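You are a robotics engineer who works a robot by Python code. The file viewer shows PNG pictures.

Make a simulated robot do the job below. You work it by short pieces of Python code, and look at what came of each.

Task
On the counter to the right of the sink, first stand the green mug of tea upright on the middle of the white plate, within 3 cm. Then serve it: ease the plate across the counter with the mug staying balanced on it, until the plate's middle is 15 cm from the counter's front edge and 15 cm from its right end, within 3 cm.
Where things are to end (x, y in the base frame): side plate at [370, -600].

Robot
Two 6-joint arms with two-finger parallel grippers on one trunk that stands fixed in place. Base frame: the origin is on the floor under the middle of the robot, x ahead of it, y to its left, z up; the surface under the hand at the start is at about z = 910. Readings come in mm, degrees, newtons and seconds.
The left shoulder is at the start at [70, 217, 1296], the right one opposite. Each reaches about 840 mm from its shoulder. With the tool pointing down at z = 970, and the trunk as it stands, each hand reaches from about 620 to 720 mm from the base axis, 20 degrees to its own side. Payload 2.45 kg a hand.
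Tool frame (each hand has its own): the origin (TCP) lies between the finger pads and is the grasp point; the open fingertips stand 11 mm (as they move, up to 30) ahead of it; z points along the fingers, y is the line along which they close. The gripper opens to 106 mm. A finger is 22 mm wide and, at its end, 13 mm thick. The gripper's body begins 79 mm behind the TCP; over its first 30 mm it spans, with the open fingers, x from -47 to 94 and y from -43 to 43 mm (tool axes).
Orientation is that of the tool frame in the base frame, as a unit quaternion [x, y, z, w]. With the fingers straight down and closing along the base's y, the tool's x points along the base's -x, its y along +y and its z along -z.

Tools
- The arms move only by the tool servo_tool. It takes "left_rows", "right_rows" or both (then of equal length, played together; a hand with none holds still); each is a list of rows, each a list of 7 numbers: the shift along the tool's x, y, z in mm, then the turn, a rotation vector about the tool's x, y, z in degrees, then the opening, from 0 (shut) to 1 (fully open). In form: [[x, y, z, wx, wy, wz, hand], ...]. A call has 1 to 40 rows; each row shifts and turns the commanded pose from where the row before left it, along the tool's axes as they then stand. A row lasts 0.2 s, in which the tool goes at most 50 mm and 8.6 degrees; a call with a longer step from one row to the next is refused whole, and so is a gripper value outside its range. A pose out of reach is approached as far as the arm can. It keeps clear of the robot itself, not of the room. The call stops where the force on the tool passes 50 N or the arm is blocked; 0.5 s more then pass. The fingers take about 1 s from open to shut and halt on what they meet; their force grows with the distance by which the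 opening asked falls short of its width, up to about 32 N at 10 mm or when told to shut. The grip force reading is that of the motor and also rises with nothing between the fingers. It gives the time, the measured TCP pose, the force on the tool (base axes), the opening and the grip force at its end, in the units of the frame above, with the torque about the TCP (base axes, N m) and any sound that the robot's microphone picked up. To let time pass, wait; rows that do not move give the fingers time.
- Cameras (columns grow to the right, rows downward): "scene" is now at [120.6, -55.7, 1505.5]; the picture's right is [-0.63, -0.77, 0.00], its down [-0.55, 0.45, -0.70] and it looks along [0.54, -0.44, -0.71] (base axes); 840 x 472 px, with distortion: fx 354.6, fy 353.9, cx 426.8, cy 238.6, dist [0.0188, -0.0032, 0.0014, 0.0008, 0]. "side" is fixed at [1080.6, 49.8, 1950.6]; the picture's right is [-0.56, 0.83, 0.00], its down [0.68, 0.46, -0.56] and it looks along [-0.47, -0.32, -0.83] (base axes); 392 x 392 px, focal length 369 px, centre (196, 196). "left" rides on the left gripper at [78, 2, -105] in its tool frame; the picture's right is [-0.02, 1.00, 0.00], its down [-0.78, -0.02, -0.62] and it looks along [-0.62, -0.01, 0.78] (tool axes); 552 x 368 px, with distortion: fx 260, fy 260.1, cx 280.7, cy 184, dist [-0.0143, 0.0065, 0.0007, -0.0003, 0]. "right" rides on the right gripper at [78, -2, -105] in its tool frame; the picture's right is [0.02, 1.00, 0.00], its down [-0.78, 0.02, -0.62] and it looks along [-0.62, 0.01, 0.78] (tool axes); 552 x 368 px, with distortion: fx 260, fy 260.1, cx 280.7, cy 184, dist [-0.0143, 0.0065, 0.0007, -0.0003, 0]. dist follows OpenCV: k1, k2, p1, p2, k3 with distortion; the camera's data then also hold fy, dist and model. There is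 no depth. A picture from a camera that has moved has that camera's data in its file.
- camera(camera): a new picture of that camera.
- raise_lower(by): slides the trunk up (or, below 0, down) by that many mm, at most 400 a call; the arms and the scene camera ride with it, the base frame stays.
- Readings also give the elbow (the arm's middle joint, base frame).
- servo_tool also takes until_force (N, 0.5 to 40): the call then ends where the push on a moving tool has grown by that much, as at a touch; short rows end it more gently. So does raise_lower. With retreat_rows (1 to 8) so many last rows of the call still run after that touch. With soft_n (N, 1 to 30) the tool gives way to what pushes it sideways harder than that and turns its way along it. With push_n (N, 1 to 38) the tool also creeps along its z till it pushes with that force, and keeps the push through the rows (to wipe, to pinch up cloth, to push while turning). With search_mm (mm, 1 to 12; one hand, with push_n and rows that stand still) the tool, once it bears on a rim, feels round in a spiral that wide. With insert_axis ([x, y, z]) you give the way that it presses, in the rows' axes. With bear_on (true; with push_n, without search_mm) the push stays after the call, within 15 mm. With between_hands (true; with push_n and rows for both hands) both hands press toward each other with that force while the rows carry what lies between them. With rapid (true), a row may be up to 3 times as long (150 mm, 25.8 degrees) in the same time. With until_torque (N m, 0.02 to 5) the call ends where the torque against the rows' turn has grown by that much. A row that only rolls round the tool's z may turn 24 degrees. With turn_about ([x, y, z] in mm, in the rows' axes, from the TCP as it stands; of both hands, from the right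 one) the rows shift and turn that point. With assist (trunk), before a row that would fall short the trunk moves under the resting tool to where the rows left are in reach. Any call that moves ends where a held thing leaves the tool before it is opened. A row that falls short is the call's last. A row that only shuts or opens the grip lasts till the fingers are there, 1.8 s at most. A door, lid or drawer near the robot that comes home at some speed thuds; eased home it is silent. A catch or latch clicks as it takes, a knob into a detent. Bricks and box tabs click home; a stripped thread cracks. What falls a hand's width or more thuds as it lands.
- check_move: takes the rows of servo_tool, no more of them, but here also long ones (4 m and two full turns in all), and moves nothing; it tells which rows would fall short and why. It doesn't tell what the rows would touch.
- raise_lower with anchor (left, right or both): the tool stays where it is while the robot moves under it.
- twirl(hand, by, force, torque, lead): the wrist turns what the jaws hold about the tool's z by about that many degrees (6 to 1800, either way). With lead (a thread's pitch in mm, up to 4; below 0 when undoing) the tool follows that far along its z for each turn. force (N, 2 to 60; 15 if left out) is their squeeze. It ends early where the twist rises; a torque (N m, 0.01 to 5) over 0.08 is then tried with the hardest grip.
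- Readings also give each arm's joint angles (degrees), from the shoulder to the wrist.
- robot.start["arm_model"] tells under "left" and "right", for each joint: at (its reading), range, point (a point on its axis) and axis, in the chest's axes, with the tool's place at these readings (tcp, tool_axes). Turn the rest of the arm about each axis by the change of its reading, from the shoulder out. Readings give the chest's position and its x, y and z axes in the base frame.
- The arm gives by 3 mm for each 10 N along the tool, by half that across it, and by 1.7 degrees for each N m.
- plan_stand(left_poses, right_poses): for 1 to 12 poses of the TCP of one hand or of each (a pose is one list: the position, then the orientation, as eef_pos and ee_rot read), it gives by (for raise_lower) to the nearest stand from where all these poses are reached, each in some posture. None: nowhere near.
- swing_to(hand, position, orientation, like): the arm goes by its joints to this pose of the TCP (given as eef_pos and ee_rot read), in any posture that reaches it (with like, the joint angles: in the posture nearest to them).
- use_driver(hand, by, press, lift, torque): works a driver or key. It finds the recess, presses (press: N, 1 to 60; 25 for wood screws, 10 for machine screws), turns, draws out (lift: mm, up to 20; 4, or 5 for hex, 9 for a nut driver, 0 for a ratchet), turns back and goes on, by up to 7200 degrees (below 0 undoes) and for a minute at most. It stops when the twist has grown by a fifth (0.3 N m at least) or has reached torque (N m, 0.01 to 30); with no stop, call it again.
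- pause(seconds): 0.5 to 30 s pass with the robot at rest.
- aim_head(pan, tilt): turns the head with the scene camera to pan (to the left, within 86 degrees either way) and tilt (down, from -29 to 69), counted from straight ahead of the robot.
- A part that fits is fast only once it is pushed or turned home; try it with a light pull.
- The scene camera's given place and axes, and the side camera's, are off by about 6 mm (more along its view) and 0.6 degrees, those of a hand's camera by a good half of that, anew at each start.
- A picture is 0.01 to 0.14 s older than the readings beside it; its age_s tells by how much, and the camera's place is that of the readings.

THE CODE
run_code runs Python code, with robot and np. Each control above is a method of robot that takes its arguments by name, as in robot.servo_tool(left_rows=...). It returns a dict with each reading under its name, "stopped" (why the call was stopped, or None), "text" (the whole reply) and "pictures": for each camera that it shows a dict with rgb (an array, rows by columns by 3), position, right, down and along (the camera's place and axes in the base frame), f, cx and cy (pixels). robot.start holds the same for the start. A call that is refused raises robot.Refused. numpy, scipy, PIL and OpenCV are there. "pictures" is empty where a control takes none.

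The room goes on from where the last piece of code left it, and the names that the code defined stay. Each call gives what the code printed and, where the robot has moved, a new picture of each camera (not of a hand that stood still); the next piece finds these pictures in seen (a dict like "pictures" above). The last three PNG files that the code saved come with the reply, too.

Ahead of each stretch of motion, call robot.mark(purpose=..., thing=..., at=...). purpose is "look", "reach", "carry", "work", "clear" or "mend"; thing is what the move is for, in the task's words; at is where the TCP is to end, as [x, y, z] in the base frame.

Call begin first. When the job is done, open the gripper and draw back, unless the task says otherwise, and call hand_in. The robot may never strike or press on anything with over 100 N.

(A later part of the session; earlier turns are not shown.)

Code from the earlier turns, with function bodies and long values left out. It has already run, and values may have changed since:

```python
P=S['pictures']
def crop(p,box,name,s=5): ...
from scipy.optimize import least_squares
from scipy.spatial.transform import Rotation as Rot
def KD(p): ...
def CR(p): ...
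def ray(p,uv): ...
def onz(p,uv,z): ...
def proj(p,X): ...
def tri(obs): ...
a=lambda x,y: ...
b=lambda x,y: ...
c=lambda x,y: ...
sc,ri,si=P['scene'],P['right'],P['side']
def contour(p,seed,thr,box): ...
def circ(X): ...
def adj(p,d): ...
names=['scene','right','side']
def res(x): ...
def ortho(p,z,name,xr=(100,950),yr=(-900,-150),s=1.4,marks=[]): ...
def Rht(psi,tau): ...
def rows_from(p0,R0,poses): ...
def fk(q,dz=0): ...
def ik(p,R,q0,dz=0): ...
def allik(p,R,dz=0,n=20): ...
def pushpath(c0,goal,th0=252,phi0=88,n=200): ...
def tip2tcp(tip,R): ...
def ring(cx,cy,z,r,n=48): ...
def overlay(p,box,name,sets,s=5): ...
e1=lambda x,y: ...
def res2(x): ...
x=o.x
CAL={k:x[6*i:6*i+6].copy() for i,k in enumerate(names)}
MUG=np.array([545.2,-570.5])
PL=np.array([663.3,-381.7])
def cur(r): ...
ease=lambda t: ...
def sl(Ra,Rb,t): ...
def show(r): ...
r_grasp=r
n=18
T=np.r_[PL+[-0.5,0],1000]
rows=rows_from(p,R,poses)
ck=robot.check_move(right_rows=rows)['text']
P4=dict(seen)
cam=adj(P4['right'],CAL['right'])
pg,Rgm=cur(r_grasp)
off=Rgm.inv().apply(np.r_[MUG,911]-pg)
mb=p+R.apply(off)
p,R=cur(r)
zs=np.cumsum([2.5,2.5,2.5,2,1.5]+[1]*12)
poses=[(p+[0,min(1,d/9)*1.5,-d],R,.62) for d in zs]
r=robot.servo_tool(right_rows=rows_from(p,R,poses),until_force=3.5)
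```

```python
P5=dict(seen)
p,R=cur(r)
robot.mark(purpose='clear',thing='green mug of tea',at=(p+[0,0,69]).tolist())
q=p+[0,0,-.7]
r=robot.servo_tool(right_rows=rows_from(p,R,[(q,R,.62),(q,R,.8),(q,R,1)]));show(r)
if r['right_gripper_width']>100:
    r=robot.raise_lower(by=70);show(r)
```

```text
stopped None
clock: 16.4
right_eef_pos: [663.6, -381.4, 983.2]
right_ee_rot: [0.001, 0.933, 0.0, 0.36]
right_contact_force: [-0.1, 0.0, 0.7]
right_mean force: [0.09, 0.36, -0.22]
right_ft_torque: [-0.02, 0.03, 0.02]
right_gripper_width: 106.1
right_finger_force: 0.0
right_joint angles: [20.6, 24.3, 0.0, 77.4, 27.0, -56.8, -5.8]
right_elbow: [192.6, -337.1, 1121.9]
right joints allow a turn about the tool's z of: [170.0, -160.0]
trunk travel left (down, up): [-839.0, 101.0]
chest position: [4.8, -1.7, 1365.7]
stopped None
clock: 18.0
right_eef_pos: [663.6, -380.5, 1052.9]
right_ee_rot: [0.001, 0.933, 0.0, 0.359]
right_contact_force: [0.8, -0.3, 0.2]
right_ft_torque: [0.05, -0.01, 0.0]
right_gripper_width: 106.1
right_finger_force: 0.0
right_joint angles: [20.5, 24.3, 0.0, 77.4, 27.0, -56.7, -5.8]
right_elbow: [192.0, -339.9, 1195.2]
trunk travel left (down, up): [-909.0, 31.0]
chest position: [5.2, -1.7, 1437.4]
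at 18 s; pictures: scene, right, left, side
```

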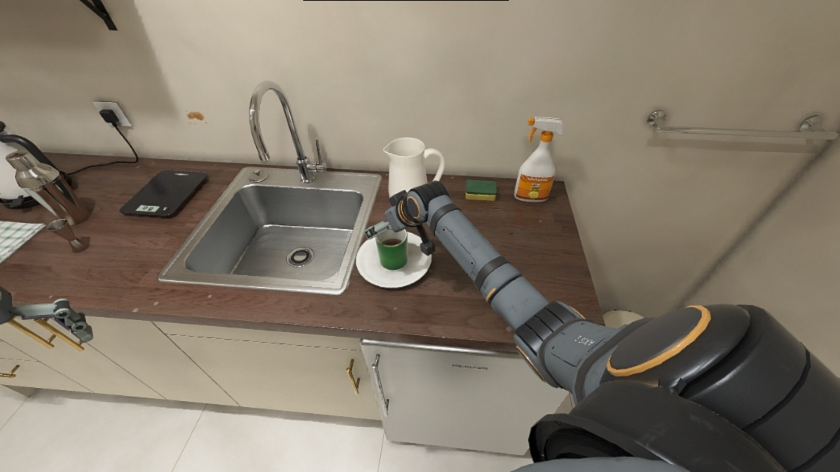

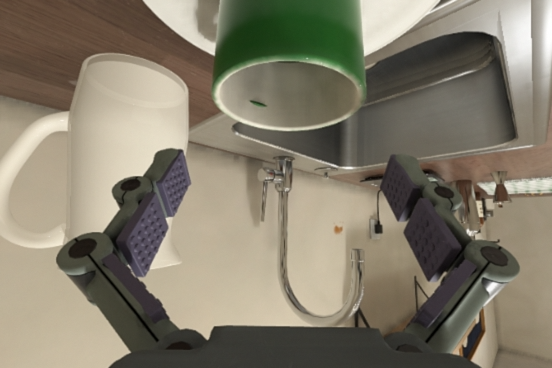

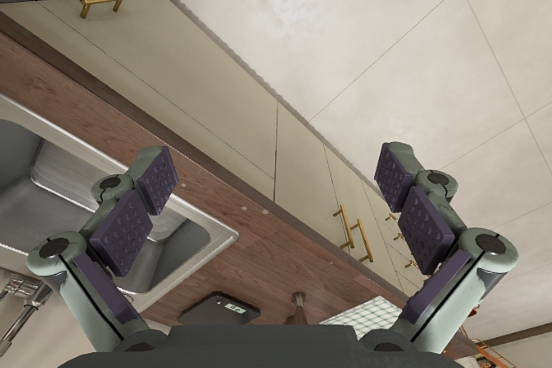

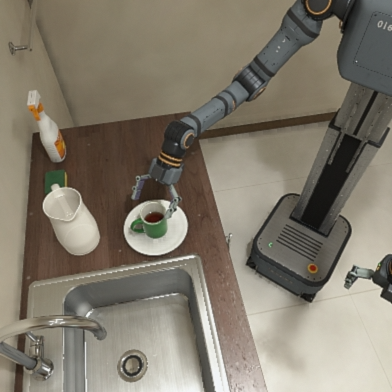

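```python
P6=dict(seen)
def boost(p,lo=150,hi=255):
    q=dict(p);q['rgb']=np.clip((p['rgb'].astype(float)-lo)/(hi-lo)*255,0,255).astype(np.uint8);return q
ortho(boost(adj(P5['right'],CAL['right']),120),919,'a.png',(540,800),(-510,-250),4,[(*PL,60),(*PL,80)])
ortho(boost(adj(P6['scene'],CAL['scene']),150),919,'b.png',(540,800),(-510,-250),4,[(*PL,60),(*PL,80)])
ortho(boost(adj(P['scene'],CAL['scene']),205,245),919,'c.png',(540,800),(-510,-250),4,[(*PL,60),(*PL,80)])
```

```text
at 18 s; pictures: a.png, b.png, c.png
```

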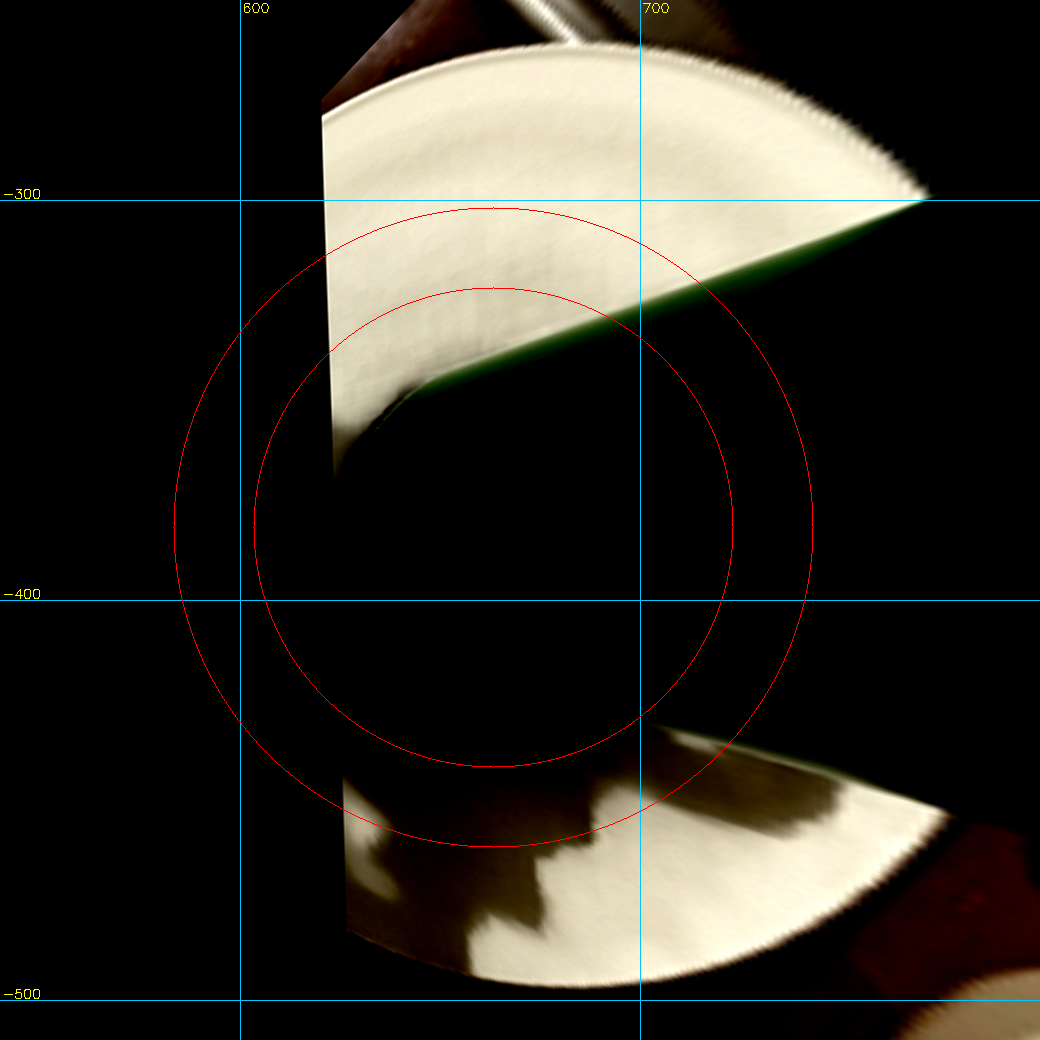

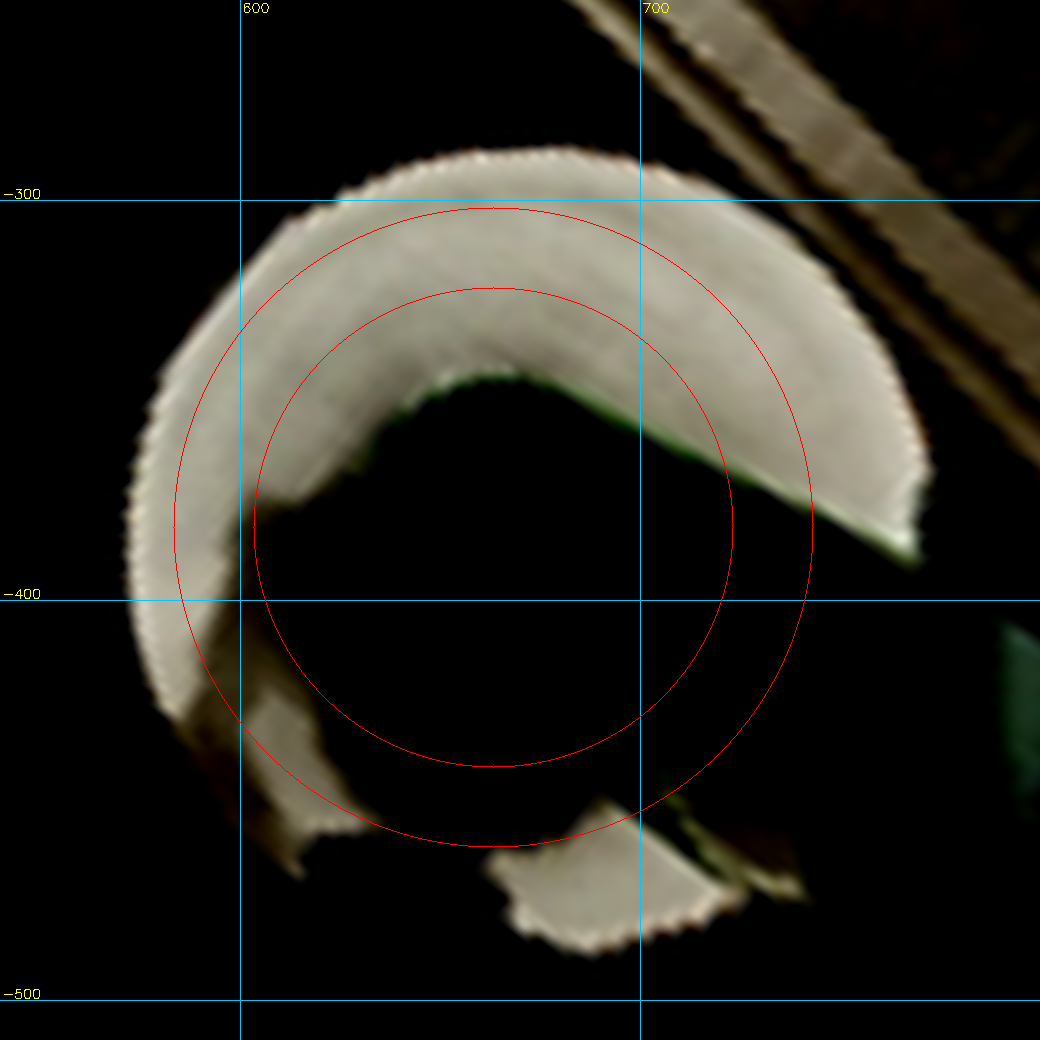

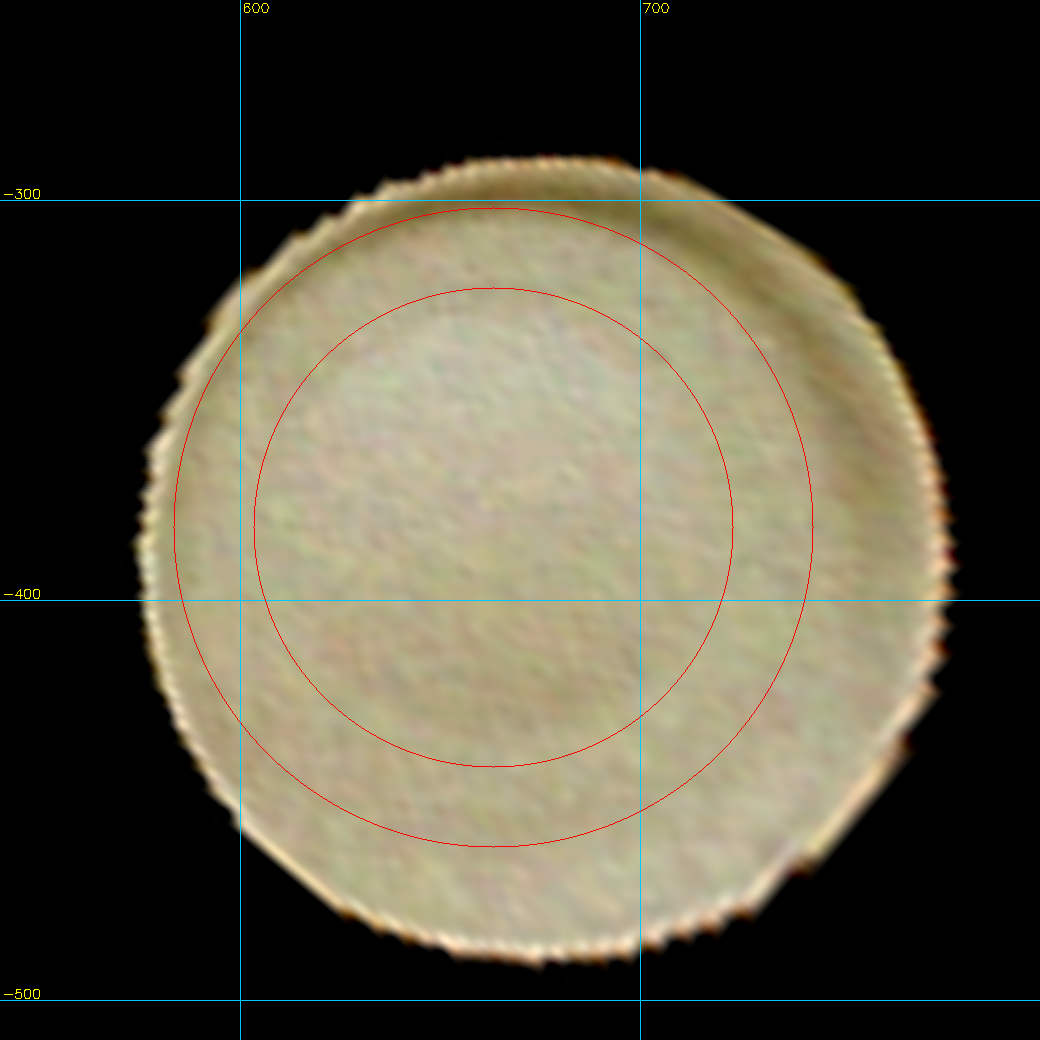

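```python
GOAL=np.array([367.,-599.]);U=(GOAL-PL)/np.linalg.norm(GOAL-PL);U3=np.r_[U,0]
Rd=Rht(30,25);p,R=cur(r)
E=tip2tcp(np.r_[PL+U*65,936],Rd)
B=[p,p+U3*85,E+U3*25+[0,0,75],E];n=13;poses=[]
for i in range(1,n+1):
    t=ease(i/n);q=(1-t)**3*B[0]+3*t*(1-t)**2*B[1]+3*t*t*(1-t)*B[2]+t**3*B[3]
    g=float(np.clip(1-(i-3)/6,0,1));Rq=sl(R,Rd,ease(min(1,i/(n-2))));poses.append((q,Rq,g))
    pts=np.array([[sx*12,sy*(53*g+w),z] for sx in(-1,1) for sy in(-1,1) for w in (0,14) for z in np.linspace(-50,30-19*g*g,8)]+[[-47,y,-79] for y in(-43,0,43)])
    W=q+Rq.apply(pts);d=np.hypot(np.maximum(0,np.linalg.norm(W[:,:2]-PL,axis=1)-41),np.maximum(0,W[:,2]-1016))
    print(q,round(g,2),round(d.min()))
rows=rows_from(p,R,poses)
Ld=np.linalg.norm(GOAL-PL)
ck=robot.check_move(right_rows=rows_from(p,R,poses+[(E+[0,0,-13]+U3*s,Rd,0) for s in np.linspace(0,Ld+15,10)]+[(E+U3*(Ld+15)+[0,0,15],Rd,0)]))['text'];print(ck)
```

```text
[ 660.2 -383.  1052.9] 1.0 23
[ 651.1 -389.6 1052.7] 1.0 21
[ 638.7 -398.7 1052. ] 1.0 20
[ 625.1 -408.6 1050.1] 0.83 14
[ 612.5 -417.8 1046.5] 0.67 16
[ 602.3 -425.1 1040.3] 0.5 11
[ 595.5 -430.  1031.3] 0.33 15
[ 592.2 -432.3 1019.4] 0.17 21
[ 591.9 -432.5 1005.3] 0.0 22
[ 593.7 -431.1  990.4] 0.0 20
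[ 596.5 -429.   976.8] 0.0 17
[ 598.9 -427.2  966.9] 0.0 14
[ 599.9 -426.5  963.2] 0.0 13
every row is in reach
at 18 s; pictures: scene, side
```

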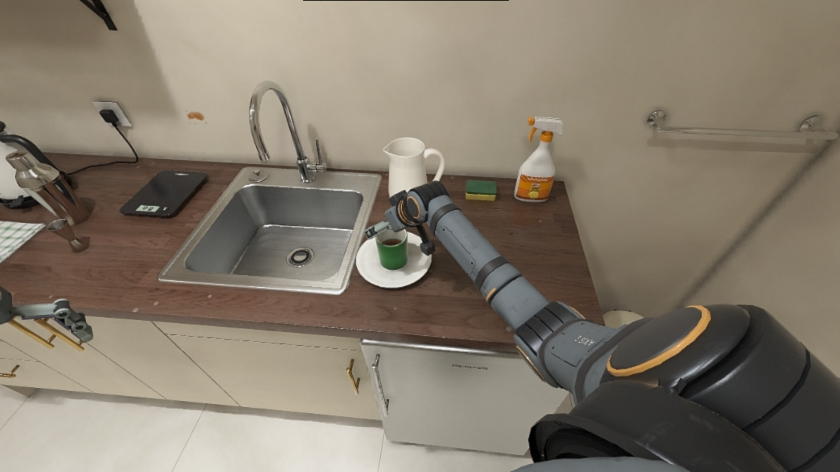

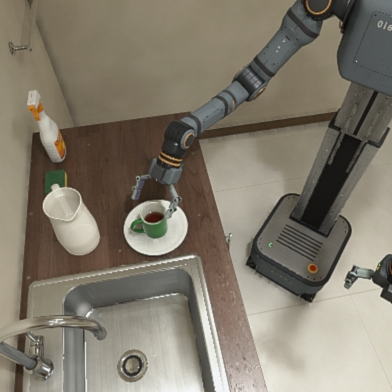

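```python
B=[p,p+U3*108,E+U3*25+[0,0,75],E];poses=[]
for i in range(1,n+1):
    t=ease(i/n);q=(1-t)**3*B[0]+3*t*(1-t)**2*B[1]+3*t*t*(1-t)*B[2]+t**3*B[3]
    poses.append((q,sl(R,Rd,ease(min(1,i/(n-2)))),float(np.clip(1-(i-3)/6,0,1))))
robot.mark(purpose='reach',thing='white plate',at=(E+[0,0,-12]).tolist())
r=robot.servo_tool(right_rows=rows_from(p,R,poses));show(r)
```

```text
stopped None
clock: 20.9
right_eef_pos: [599.7, -428.5, 964.2]
right_ee_rot: [-0.254, 0.943, 0.057, 0.208]
right_contact_force: [0.5, 0.8, 0.2]
right_ft_torque: [-0.01, 0.0, 0.01]
right_gripper_width: 0.0
right_finger_force: 25.0
right_joint angles: [28.1, 29.7, 0.0, 52.2, 45.9, -68.1, -52.7]
right_elbow: [217.9, -362.9, 1223.5]
right joints allow a turn about the tool's z of: [220.0, -120.0]
trunk travel left (down, up): [-909.0, 31.0]
chest position: [5.3, -1.9, 1437.4]
at 21 s; pictures: scene, right, side
```

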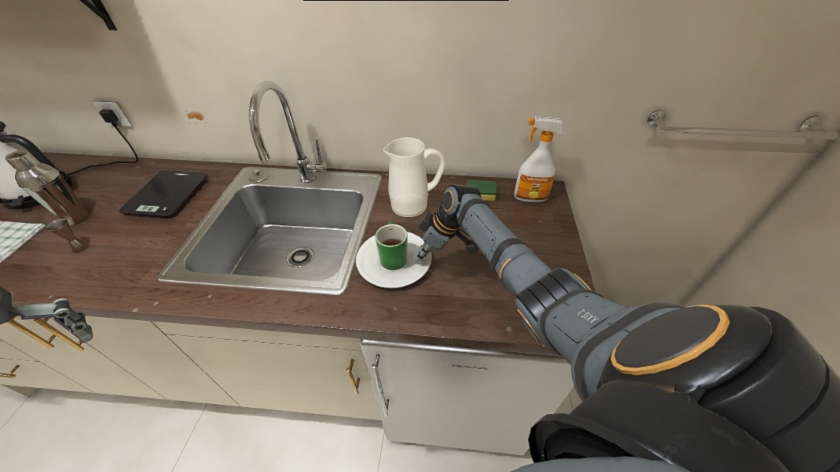

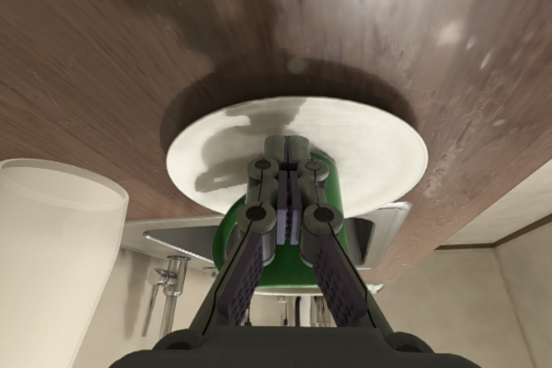

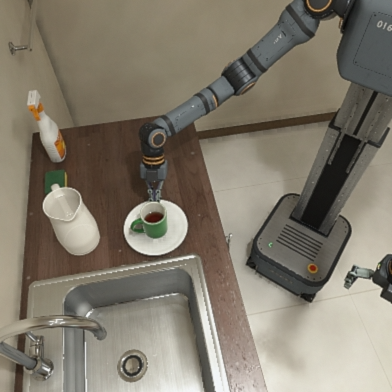

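```python
P7=dict(seen)
overlay(adj(P7['right'],CAL['right']),(150,80,450,310),'a.png',[ring(*PL,932.7,99.6,96),ring(*PL,919,76),ring(*PL,1016,41)],4)
p,R=cur(r)
zs=np.cumsum([2.5,2.5,2,1.5]+[1]*12)
poses=[(p+[0,min(1,d/8)*1.5,-d],R,0) for d in zs]
r=robot.servo_tool(right_rows=rows_from(p,R,poses),until_force=3);show(r)
```

```text
stopped stopped in row 13 (right hand): the force on the tool changed by as much as was asked; the commanded pose now lies on the row's line, as far along as the tool got
clock: 24.0
right_eef_pos: [601.1, -426.4, 950.9]
right_ee_rot: [-0.254, 0.943, 0.056, 0.208]
right_contact_force: [-0.8, -0.7, 1.1]
right_ft_torque: [-0.02, -0.05, 0.0]
right_gripper_width: 0.0
right_finger_force: 24.1
right_joint angles: [28.9, 28.6, 0.0, 48.8, 45.3, -65.9, -54.4]
right_elbow: [221.5, -360.3, 1221.4]
right joints allow a turn about the tool's z of: [220.0, -110.0]
trunk travel left (down, up): [-909.0, 31.0]
chest position: [4.9, -1.8, 1437.4]
stopped in row 13 (right hand): the force on the tool changed by as much as was asked; the commanded pose now lies on the row's line, as far along as the tool got
at 24 s; pictures: scene, right, side, a.png
```

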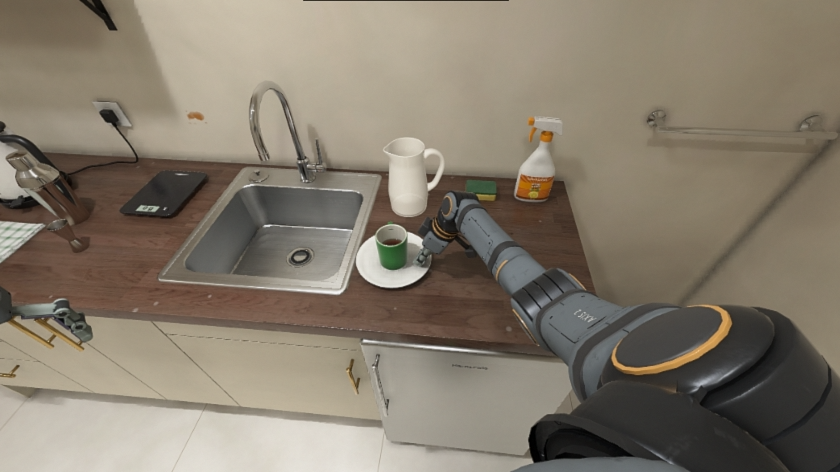

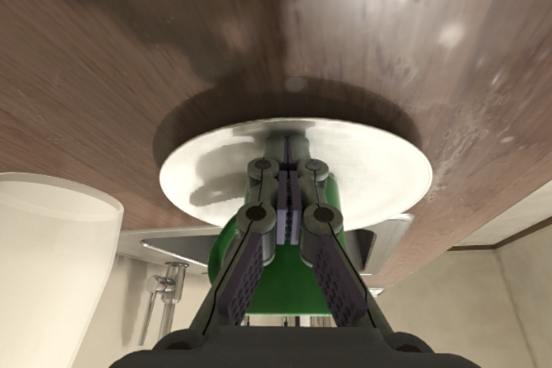

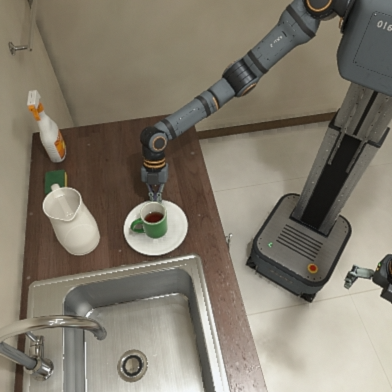

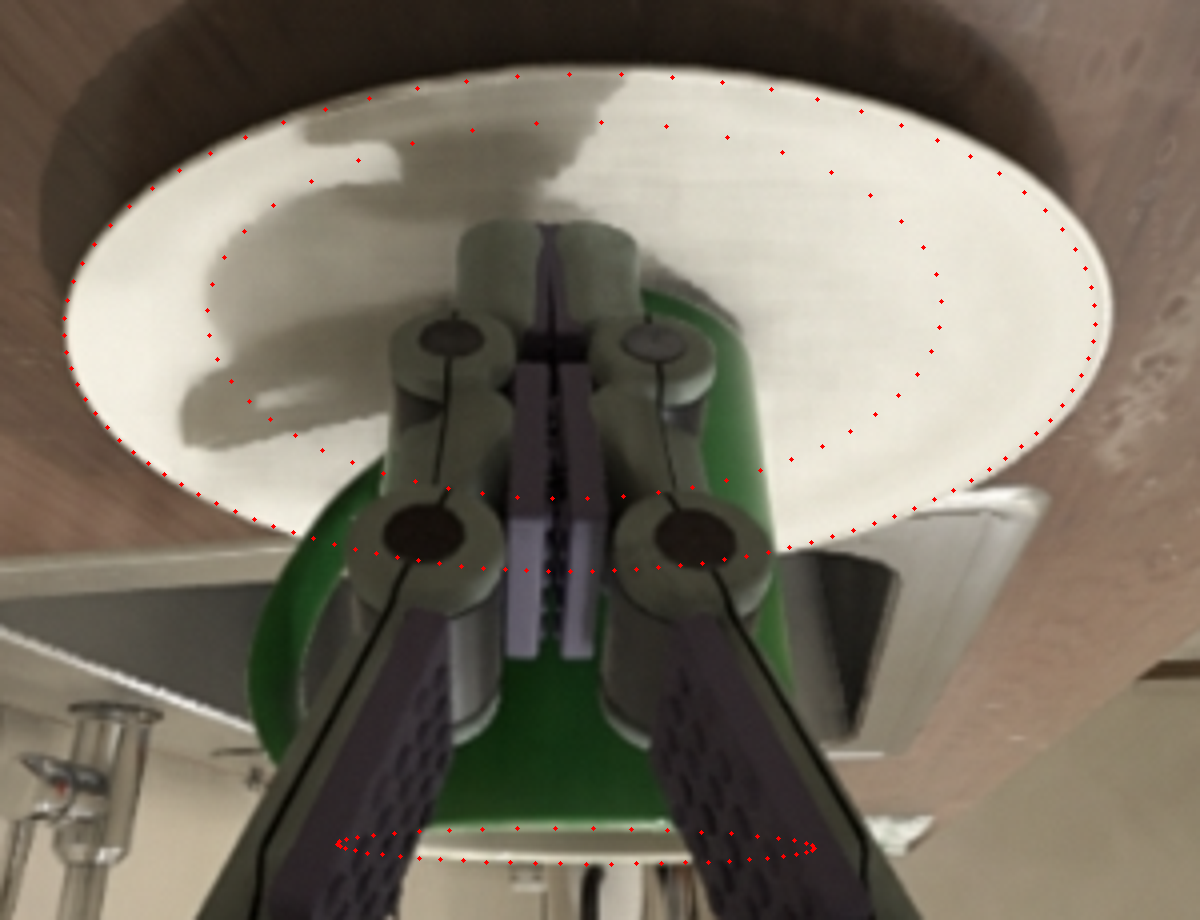

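```python
P8=dict(seen);r_touch=r
p,R=cur(r);pT,RT=p.copy(),R
robot.mark(purpose='work',thing='white plate',at=(p+U3*(Ld+6)).tolist())
ss=np.cumsum([1,2,3,4,5,5,5,5,5,5,4,3,2,1])
poses=[(p+U3*s,R,0) for s in ss]
r=robot.servo_tool(right_rows=rows_from(p,R,poses),until_force=16);show(r)
```

```text
stopped None
clock: 27.2
right_eef_pos: [561.4, -452.4, 953.0]
right_ee_rot: [-0.253, 0.942, 0.056, 0.213]
right_contact_force: [4.5, 3.7, 6.5]
right_ft_torque: [0.08, -0.14, 0.0]
right_gripper_width: 0.0
right_finger_force: 24.8
right_joint angles: [19.9, 34.9, 0.0, 57.6, 53.3, -66.2, -53.7]
right_elbow: [181.2, -386.8, 1213.8]
right joints allow a turn about the tool's z of: [220.0, -110.0]
trunk travel left (down, up): [-909.0, 31.0]
chest position: [5.7, 0.9, 1436.0]
at 27 s; pictures: scene, right, side
```

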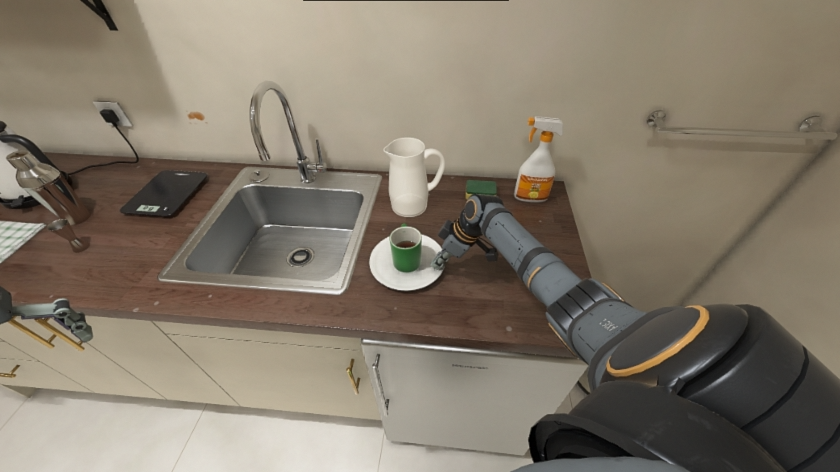

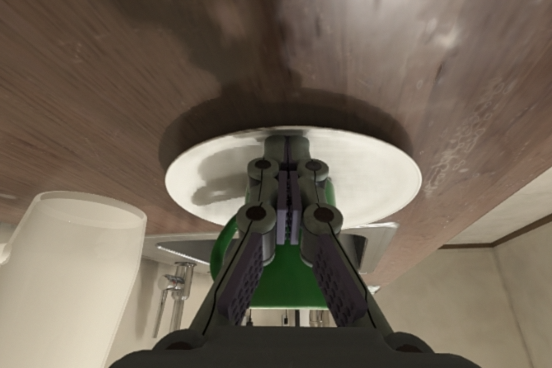

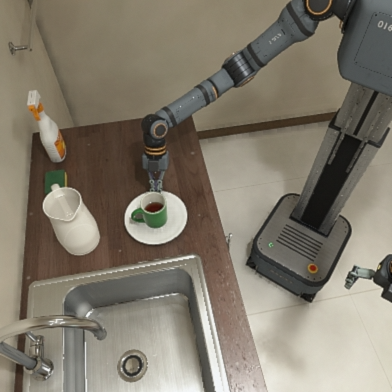

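```python
P9=dict(seen)
from scipy.ndimage import map_coordinates, gaussian_filter1d
def plate_edges(cam,c0,z=932.3,w=14):
    im=cam['rgb'].astype(float);g=im.min(2);out=[]
    rs=np.arange(100-w,100+w,.25)
    for t in np.radians(np.arange(0,360,3)):
        X=np.c_[c0[0]+rs*np.cos(t),c0[1]+rs*np.sin(t),np.full(len(rs),z)];uv=proj(cam,X)
        if (uv<1).any() or (uv[:,0]>g.shape[1]-2).any() or (uv[:,1]>g.shape[0]-2).any(): continue
        v=map_coordinates(g,uv[:,::-1].T,order=1);d=gaussian_filter1d(v,4,order=1);i=np.argmin(d)
        if i<14 or i>len(rs)-15: continue
        o=im[int(round(uv[min(i+22,len(rs)-1),1])),int(round(uv[min(i+22,len(rs)-1),0]))]
        if v[i-14]>135 and v[i-14]-v[i+14]>55 and o[0]>o[1]+4: out.append(uv[i])
    return np.array(out)
def plate_fit(cam,c0,z=932.3):
    for w in (22,12):
        uv=plate_edges(cam,c0,z,w);X=onz(cam,uv,z)
        o=least_squares(lambda v:np.linalg.norm(X[:,:2]-v[:2],axis=1)-v[2],[*c0,100],loss='cauchy',f_scale=.7);c0=o.x[:2]
    return o.x,len(uv),float(np.median(abs(o.fun))),uv
def tilt_fit(cam,uv,c0):
    d=ray(cam,uv);O=cam['position']
    def f(v):
        nn=np.array([v[3],v[4],1]);X=O+d*(((v[:3]-O)@nn)/(d@nn))[:,None];return np.linalg.norm(X-v[:3],axis=1)-100
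    v=least_squares(f,[*c0,932,0,0],loss='cauchy',f_scale=.5,x_scale=[1,1,1,.01,.01]).x;return v[:3],np.degrees(v[3:])
for PP,c0 in ((P8,PL),(P9,PL+U*38)):
    for k in names:
        cam=adj(PP[k],CAL[k]);f=plate_fit(cam,c0);print(k,f[:3],tilt_fit(cam,f[3],f[0][:2]))
```

```text
scene (array([ 662.8, -381.8,  100.5]), 81, 0.45873029195685433) (array([ 663.9, -382.2,  931.1]), array([-0.9,  0.2]))
right (array([ 663.5, -379.3,  102.4]), 79, 0.21595520780408606) (array([ 659.7, -381.6,  934.1]), array([-0.3,  0. ]))
side (array([ 662.7, -381.9,  100.9]), 111, 0.3320818333501592) (array([ 666.7, -377.8,  941.9]), array([ 0.2, -0.1]))
scene (array([ 633.8, -403.8,  100.5]), 88, 0.2808508667873326) (array([ 633.1, -403.3,  933.3]), array([-0.7, -0. ]))
right (array([ 633.5, -401.9,  101.6]), 82, 0.3570886803264841) (array([ 631.1, -403.3,  933.4]), array([-0.4, -0.1]))
side (array([ 633.5, -404.1,  100.9]), 112, 0.4364115962449091) (array([ 637.4, -400.3,  941. ]), array([ 0.4, -0.3]))
at 27 s; pictures: none, as the robot has not moved
```

```python
D=np.r_[np.array([367.,-599.5])-[633.5,-403.5],1.0]
w=np.r_[.15,.35,.6,.85,np.ones(32),.85,.6,.35,.15];ss=np.cumsum(w)/w.sum()
p,_=cur(r)
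rows=rows_from(p,RT,[(p+D*s,RT,0) for s in ss])
ck=robot.check_move(right_rows=rows)['text'];print(ck)
if 'short' not in ck:
    robot.mark(purpose='work',thing='white plate',at=(p+D).tolist())
    r=robot.servo_tool(right_rows=rows,until_force=8);show(r)
```

```text
every row is in reach
stopped stopped in row 27 (right hand): the force on the tool changed by as much as was asked; the commanded pose now lies on the row's line, as far along as the tool got
clock: 37.0
right_eef_pos: [387.5, -581.1, 954.8]
right_ee_rot: [-0.253, 0.942, 0.058, 0.21]
right_contact_force: [-0.7, 0.7, 3.0]
right_ft_torque: [0.0, -0.02, 0.01]
right_gripper_width: 0.0
right_finger_force: 25.1
right_joint angles: [-18.3, 64.5, 0.0, 66.3, 100.4, -50.8, -68.9]
right_elbow: [58.5, -484.6, 1305.1]
right joints allow a turn about the tool's z of: [240.0, -100.0]
trunk travel left (down, up): [-909.0, 31.0]
chest position: [4.0, -2.0, 1436.2]
stopped in row 27 (right hand): the force on the tool changed by as much as was asked; the commanded pose now lies on the row's line, as far along as the tool got
at 37 s; pictures: scene, right, side
```

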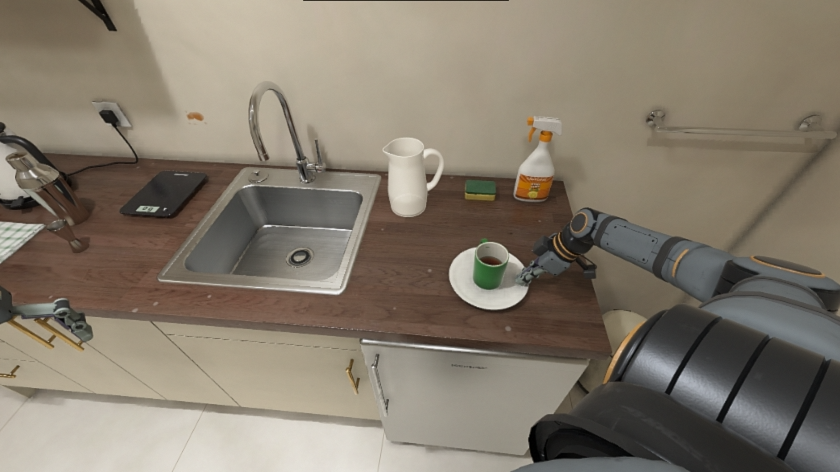

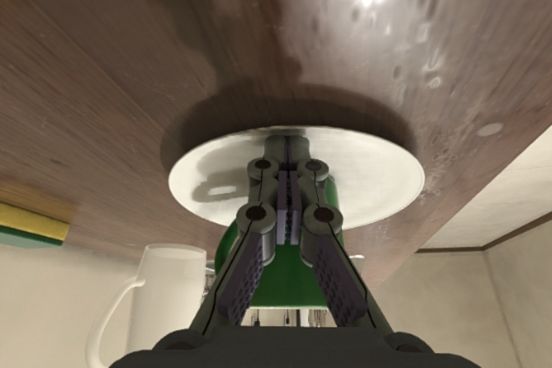

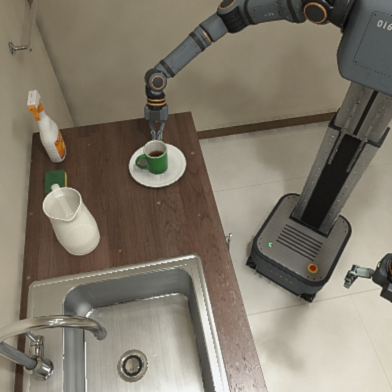

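```python
P10=dict(seen);cc=[]
for k in names:
    cam=adj(P10[k],CAL[k]);f=plate_fit(cam,[460,-532]);print(k,f[:3],tilt_fit(cam,f[3],f[0][:2]));cc.append(f[0][:2])
cn=np.mean(cc,0)
overlay(adj(P10['scene'],CAL['scene']),(430,220,620,370),'a.png',[ring(*cn,932.3,100.5),ring(*cn,1015.5,41)],6)
```

```text
scene (array([ 457.6, -530.8,  100.4]), 92, 0.29557791235404096) (array([ 456.6, -529.4,  934.3]), array([-0.5, -0.1]))
right (array([ 461.2, -527. ,  102.4]), 87, 0.32022980850966576) (array([ 457.4, -529.3,  934.1]), array([-0.4, -0. ]))
side (array([ 457.2, -531.2,  101.3]), 106, 0.4058963496011856) (array([ 465.1, -523.9,  945.2]), array([ 0.1, -0.1]))
at 37 s; pictures: a.png
```

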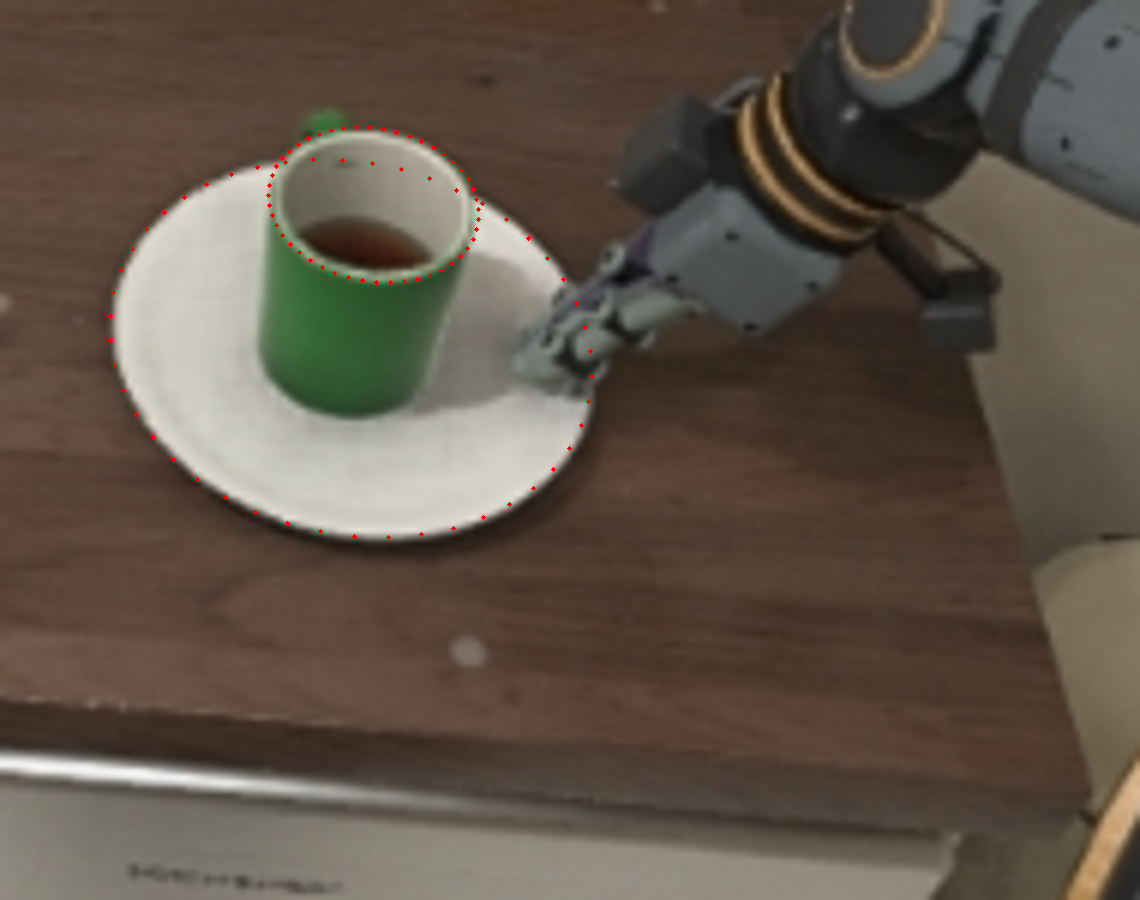

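```python
d=np.array([367.,-599.5])-[457.7,-530.];d*=1+3/np.linalg.norm(d)
w=np.r_[.2,.5,.8,np.ones(21),.8,.55,.35,.15];ss=np.cumsum(w)/w.sum()
p,_=cur(r)
rows=rows_from(p,RT,[(p+np.r_[d*s,-.7*min(1,s*12)],RT,0) for s in ss])
ck=robot.check_move(right_rows=rows)['text'];print(ck)
if 'short' not in ck:
    robot.mark(purpose='work',thing='white plate',at=(p+np.r_[d,0]).tolist())
    r=robot.servo_tool(right_rows=rows,until_force=20);show(r)
```

```text
every row is in reach
stopped None
clock: 43.0
right_eef_pos: [299.2, -650.3, 955.2]
right_ee_rot: [-0.254, 0.941, 0.058, 0.215]
right_contact_force: [3.7, 3.2, 8.6]
right_ft_torque: [0.05, -0.21, 0.05]
right_gripper_width: 0.0
right_finger_force: 25.3
right_joint angles: [-33.5, 71.8, 0.0, 55.1, 130.3, -49.8, -94.0]
right_elbow: [41.6, -498.5, 1345.1]
right joints allow a turn about the tool's z of: [260.0, -80.0]
trunk travel left (down, up): [-909.0, 31.0]
chest position: [3.5, -0.8, 1435.3]
at 43 s; pictures: scene, right, side
```

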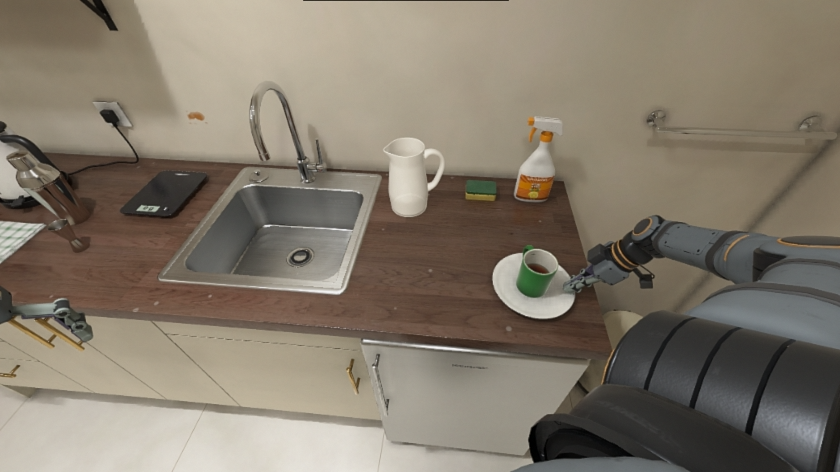

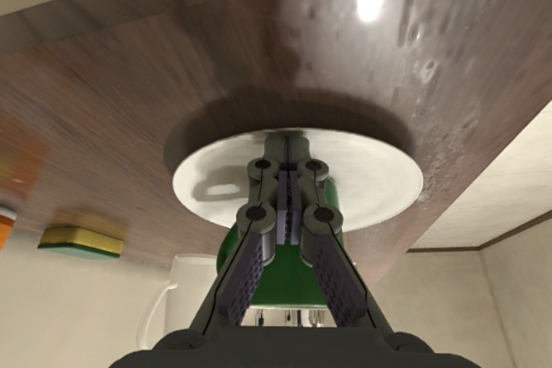

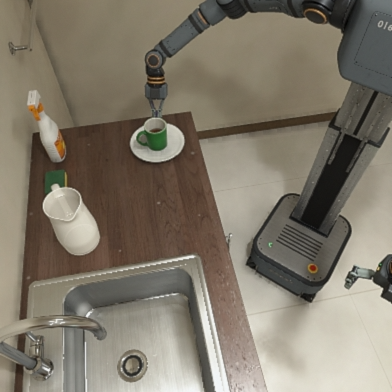

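```python
P11=dict(seen);cc=[]
for k in names:
    cam=adj(P11[k],CAL[k]);f=plate_fit(cam,[369,-599]);print(k,f[:3],tilt_fit(cam,f[3],f[0][:2]));cc.append(f[0][:2])
cn=np.mean(cc,0)
K0=x[35:37];K1=x[37:39];K2=onz(adj(si,CAL['side']),c(1100,985),x[18])[0,:2]
def dl(A,B,Q):
    u=(B-A)/np.linalg.norm(B-A);return abs(u[0]*(Q-A)[1]-u[1]*(Q-A)[0])
print(cn,'front',dl(K0,K2,cn),'right end',dl(K0,K1,cn))
p,R=cur(r);q0=r['right_joint angles']
for tgt,ps,ta in (([260,-690,1010],30,25),([280,-710,1030],50,15),([290,-720,1060],60,15),([300,-735,1080],75,12),([270,-720,1030],50,10),([260,-720,1050],40,0),([290,-740,1090],50,0)):
    q,e=ik(np.array(tgt,float),Rht(ps,ta),q0,170);pts=fk(q,170)[0];print(tgt,ps,ta,q,round(e,1),round(np.linalg.norm(pts[5]-pts[1])))
```

```text
scene (array([ 372.4, -598.9,  101.2]), 91, 0.5228334764238554) (array([ 370.9, -594.8,  936.1]), array([-1.6, -1. ]))
right (array([ 374.7, -592.9,  102.8]), 75, 0.7898764367665905) (array([ 371.5, -595.1,  934.9]), array([-1.4, -0.9]))
side (array([ 370.8, -597.8,  100.5]), 103, 0.547619585177884) (array([ 378.4, -590.9,  943.2]), array([-0.4, -0.8]))
[ 372.6 -596.5] front 156.64547735119206 right end 157.5126417616486
[260, -690, 1010] 30 25 [ -39.9   76.3    0.    48.2  142.4  -54.6 -102.6] 0.0 590
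[280, -710, 1030] 50 15 [  -6.7   69.2    0.    36.7   98.1  -73.5 -108.1] 0.0 607
[290, -720, 1060] 60 15 [  10.3   67.7    0.    27.8   83.3  -83.  -120.1] 0.0 616
[300, -735, 1080] 75 12 [  38.7   64.2    0.    10.9   53.7  -86.3 -140.9] 2.9 623
[270, -720, 1030] 50 10 [ -11.4   71.1    0.    40.3   97.   -70.5 -104.6] 0.0 602
[260, -720, 1050] 40 0 [-46.   90.    0.   55.  120.7 -54.5 -85.2] 3.1 577
[290, -740, 1090] 50 0 [-14.8  79.6   0.   48.8  92.2 -72.1 -92.9] 0.0 589
at 43 s; pictures: none, as the robot has not moved
```

```python
p,_=cur(r)
poses=[(p+[0,0,z]-U3*min(2.5,z*.5),RT,0) for z in np.cumsum([.7,.9,1,1.2,1.7,2.5,4,6])]
A=poses[-1][0];W=np.array([285,-745,1075.]);RW=Rht(55,3)
B=[A,A+[-5,-5,35],W+[-5,35,-40],W];n=11
for i in range(1,n+1):
    t=i/n;t=.55*t*(2-t)+.45*ease(t);q=(1-t)**3*B[0]+3*t*(1-t)**2*B[1]+3*t*t*(1-t)*B[2]+t**3*B[3]
    poses.append((q,sl(RT,RW,ease(i/n)),float(np.clip((i-3)/6,0,1))))
qq=q0
for q,Rq,g in poses[7:]:
    qq,e=ik(q,Rq,qq,140)
    pts=np.array([[sx*12,sy*(53*g+w),z] for sx in(-1,1) for sy in(-1,1) for w in (0,14) for z in np.linspace(-50,30-19*g*g,8)]+[[-47,y,-79] for y in(-43,0,43)])
    X=q+Rq.apply(pts);dm=np.hypot(np.maximum(0,np.linalg.norm(X[:,:2]-cn,axis=1)-41),np.maximum(0,X[:,2]-1016)).min()
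    print(q,qq,round(e,1),round(dm))
rows=rows_from(p,RT,poses)
ck=robot.check_move(right_rows=rows)['text'];print(ck)
if 'short' not in ck:
    robot.mark(purpose='clear',thing='white plate',at=W.tolist())
    r=robot.servo_tool(right_rows=rows);show(r)
```

```text
[ 301.2 -648.8  973.2] [-44.1  80.    0.   59.8 143.1 -45.5 -95.3] 0.0 24
[ 299.3 -652.   984.1] [ -57.8   89.3    0.    60.5  164.   -43.  -105. ] 1.0 27
[ 296.6 -658.9  995.4] [ -57.1   90.     0.    58.3  162.   -46.  -104.7] 4.9 34
[ 293.5 -668.9 1007. ] [ -54.7   90.     0.    56.   156.7  -49.5 -103.5] 7.0 43
[ 290.3 -681.4 1018.6] [ -51.8   90.     0.    53.7  150.7  -52.8 -102.7] 7.4 56
[ 287.5 -695.1 1030.1] [ -48.6   90.     0.    51.7  144.2  -55.8 -102.3] 6.3 69
[ 285.5 -708.7 1041.2] [ -45.2   90.     0.    50.2  137.8  -58.4 -102.3] 4.4 83
[ 284.3 -721.1 1051.6] [ -42.    90.     0.    49.1  131.6  -60.7 -102.6] 2.2 97
[ 284.1 -731.3 1060.8] [ -39.1   90.     0.    48.5  126.2  -62.5 -103. ] 0.2 112
[ 284.3 -738.8 1068.2] [ -49.3   95.8    0.    47.1  136.6  -60.4 -107.6] 0.0 125
[ 284.8 -743.4 1073.2] [ -51.6   97.6    0.    46.2  138.3  -60.4 -109.2] 0.0 130
[ 285. -745. 1075.] [ -52.2   98.1    0.    45.9  138.6  -60.5 -109.7] 0.0 132
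right hand would fall short: row 10, 11, 12 (row 10: joint 4 at its end (1 is at the shoulder); short by 10.0 mm and 1.0 degrees; another posture of the arm reaches the last pose; with assist the robot looks for a place from which the rows are in reach)
at 43 s; pictures: scene, side
```

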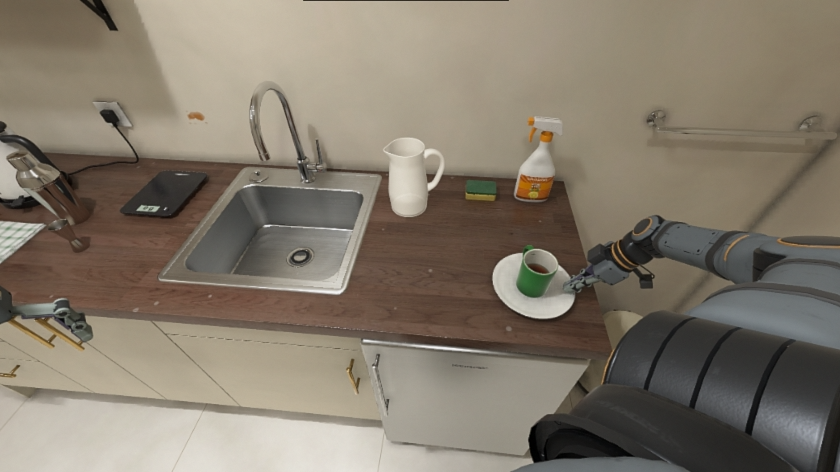

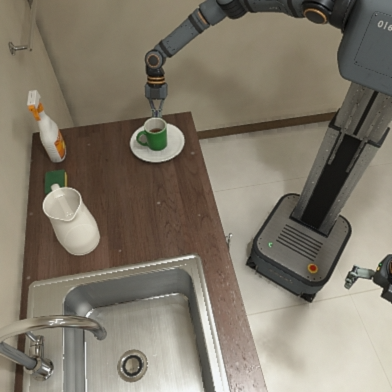

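```python
p,_=cur(r);W=np.array([285,-745,1085.]);RW=Rht(56,4)
robot.mark(purpose='clear',thing='white plate',at=W.tolist())
poses=[(p+[0,0,z]-U3*min(2.5,z*.5),RT,0) for z in np.cumsum([.7,.9,1,1.2,1.7,2.5])]
r=robot.servo_tool(right_rows=rows_from(p,RT,poses));show(r)
r=robot.raise_lower(by=30);show(r)
A,R=cur(r);n=10;poses=[];qq=r['right_joint angles']
for i in range(1,n+1):
    t=ease(i/n);q=A+(W-A)*[t,t,t**1.2];Rq=Rht(30+26*t**.8,25-21*t**1.2)
    poses.append((q,Rq,float(np.clip((i-2)/6,0,1))));qq,e=ik(q,Rq,qq,170);print(q,qq,round(e,1))
rows=rows_from(A,R,poses)
ck=robot.check_move(right_rows=rows)['text'];print(ck)
if 'short' not in ck:
    r=robot.servo_tool(right_rows=rows);show(r)
```

```text
stopped None
clock: 44.7
right_eef_pos: [298.6, -651.0, 960.7]
right_ee_rot: [-0.253, 0.942, 0.056, 0.211]
right_contact_force: [0.5, 0.7, -0.4]
right_ft_torque: [0.04, -0.01, 0.02]
right_gripper_width: 0.0
right_finger_force: 24.5
right_joint angles: [-37.3, 74.4, 0.0, 57.3, 134.2, -47.9, -93.9]
right_elbow: [46.7, -501.1, 1355.4]
right joints allow a turn about the tool's z of: [260.0, -70.0]
trunk travel left (down, up): [-909.0, 31.0]
chest position: [3.9, -2.2, 1436.8]
stopped None
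clock: 45.9
right_eef_pos: [298.8, -651.5, 989.5]
right_ee_rot: [-0.253, 0.942, 0.057, 0.211]
right_contact_force: [-0.3, -0.6, -0.3]
right_ft_torque: [0.02, 0.01, 0.01]
right_gripper_width: 0.0
right_finger_force: 24.8
right_joint angles: [-37.3, 74.4, 0.0, 57.2, 134.2, -48.0, -94.0]
right_elbow: [44.0, -502.0, 1384.2]
trunk travel left (down, up): [-939.0, 1.0]
chest position: [4.7, -2.7, 1466.6]
[ 298.4 -654.1  990.8] [-32.2  72.4   0.   54.5 128.  -51.6 -93.2] 0.0
[ 297.4 -661.2  995.8] [-28.3  71.6   0.   51.8 123.6 -55.6 -94.6] 0.0
[ 295.8 -671.7 1004.7] [-23.9  71.3   0.   48.8 118.1 -60.1 -96.2] 0.0
[ 293.9 -684.4 1016.8] [-19.3  71.4   0.   46.  111.9 -64.6 -97.9] 0.0
[ 291.9 -698.2 1031.1] [-14.8  71.9   0.   43.8 105.6 -68.6 -99.8] 0.0
[ 289.9 -712.1 1046.2] [ -11.    72.5    0.    42.2   99.6  -71.8 -101.6] 0.0
[ 288.  -724.8 1060.8] [  -8.    73.3    0.    41.3   94.5  -74.1 -103.2] 0.0
[ 286.4 -735.3 1073.2] [  -6.    74.1    0.    41.    90.7  -75.6 -104.6] 0.0
[ 285.4 -742.4 1081.8] [  -4.9   74.7    0.    41.    88.3  -76.4 -105.4] 0.0
[ 285. -745. 1085.] [  -4.6   74.9    0.    41.    87.5  -76.6 -105.8] 0.0
every row is in reach
stopped None
clock: 48.5
right_eef_pos: [285.0, -746.6, 1085.1]
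right_ee_rot: [-0.468, 0.883, 0.014, 0.031]
right_contact_force: [0.2, -0.1, -0.4]
right_ft_torque: [-0.02, -0.03, -0.01]
right_gripper_width: 105.5
right_finger_force: 0.1
right_joint angles: [-11.3, 77.4, 0.0, 43.6, 93.7, -73.8, -104.6]
right_elbow: [84.7, -506.9, 1398.7]
right joints allow a turn about the tool's z of: [270.0, -60.0]
trunk travel left (down, up): [-939.0, 1.0]
chest position: [4.3, -2.7, 1466.6]
at 48 s; pictures: scene, right, left, side
```

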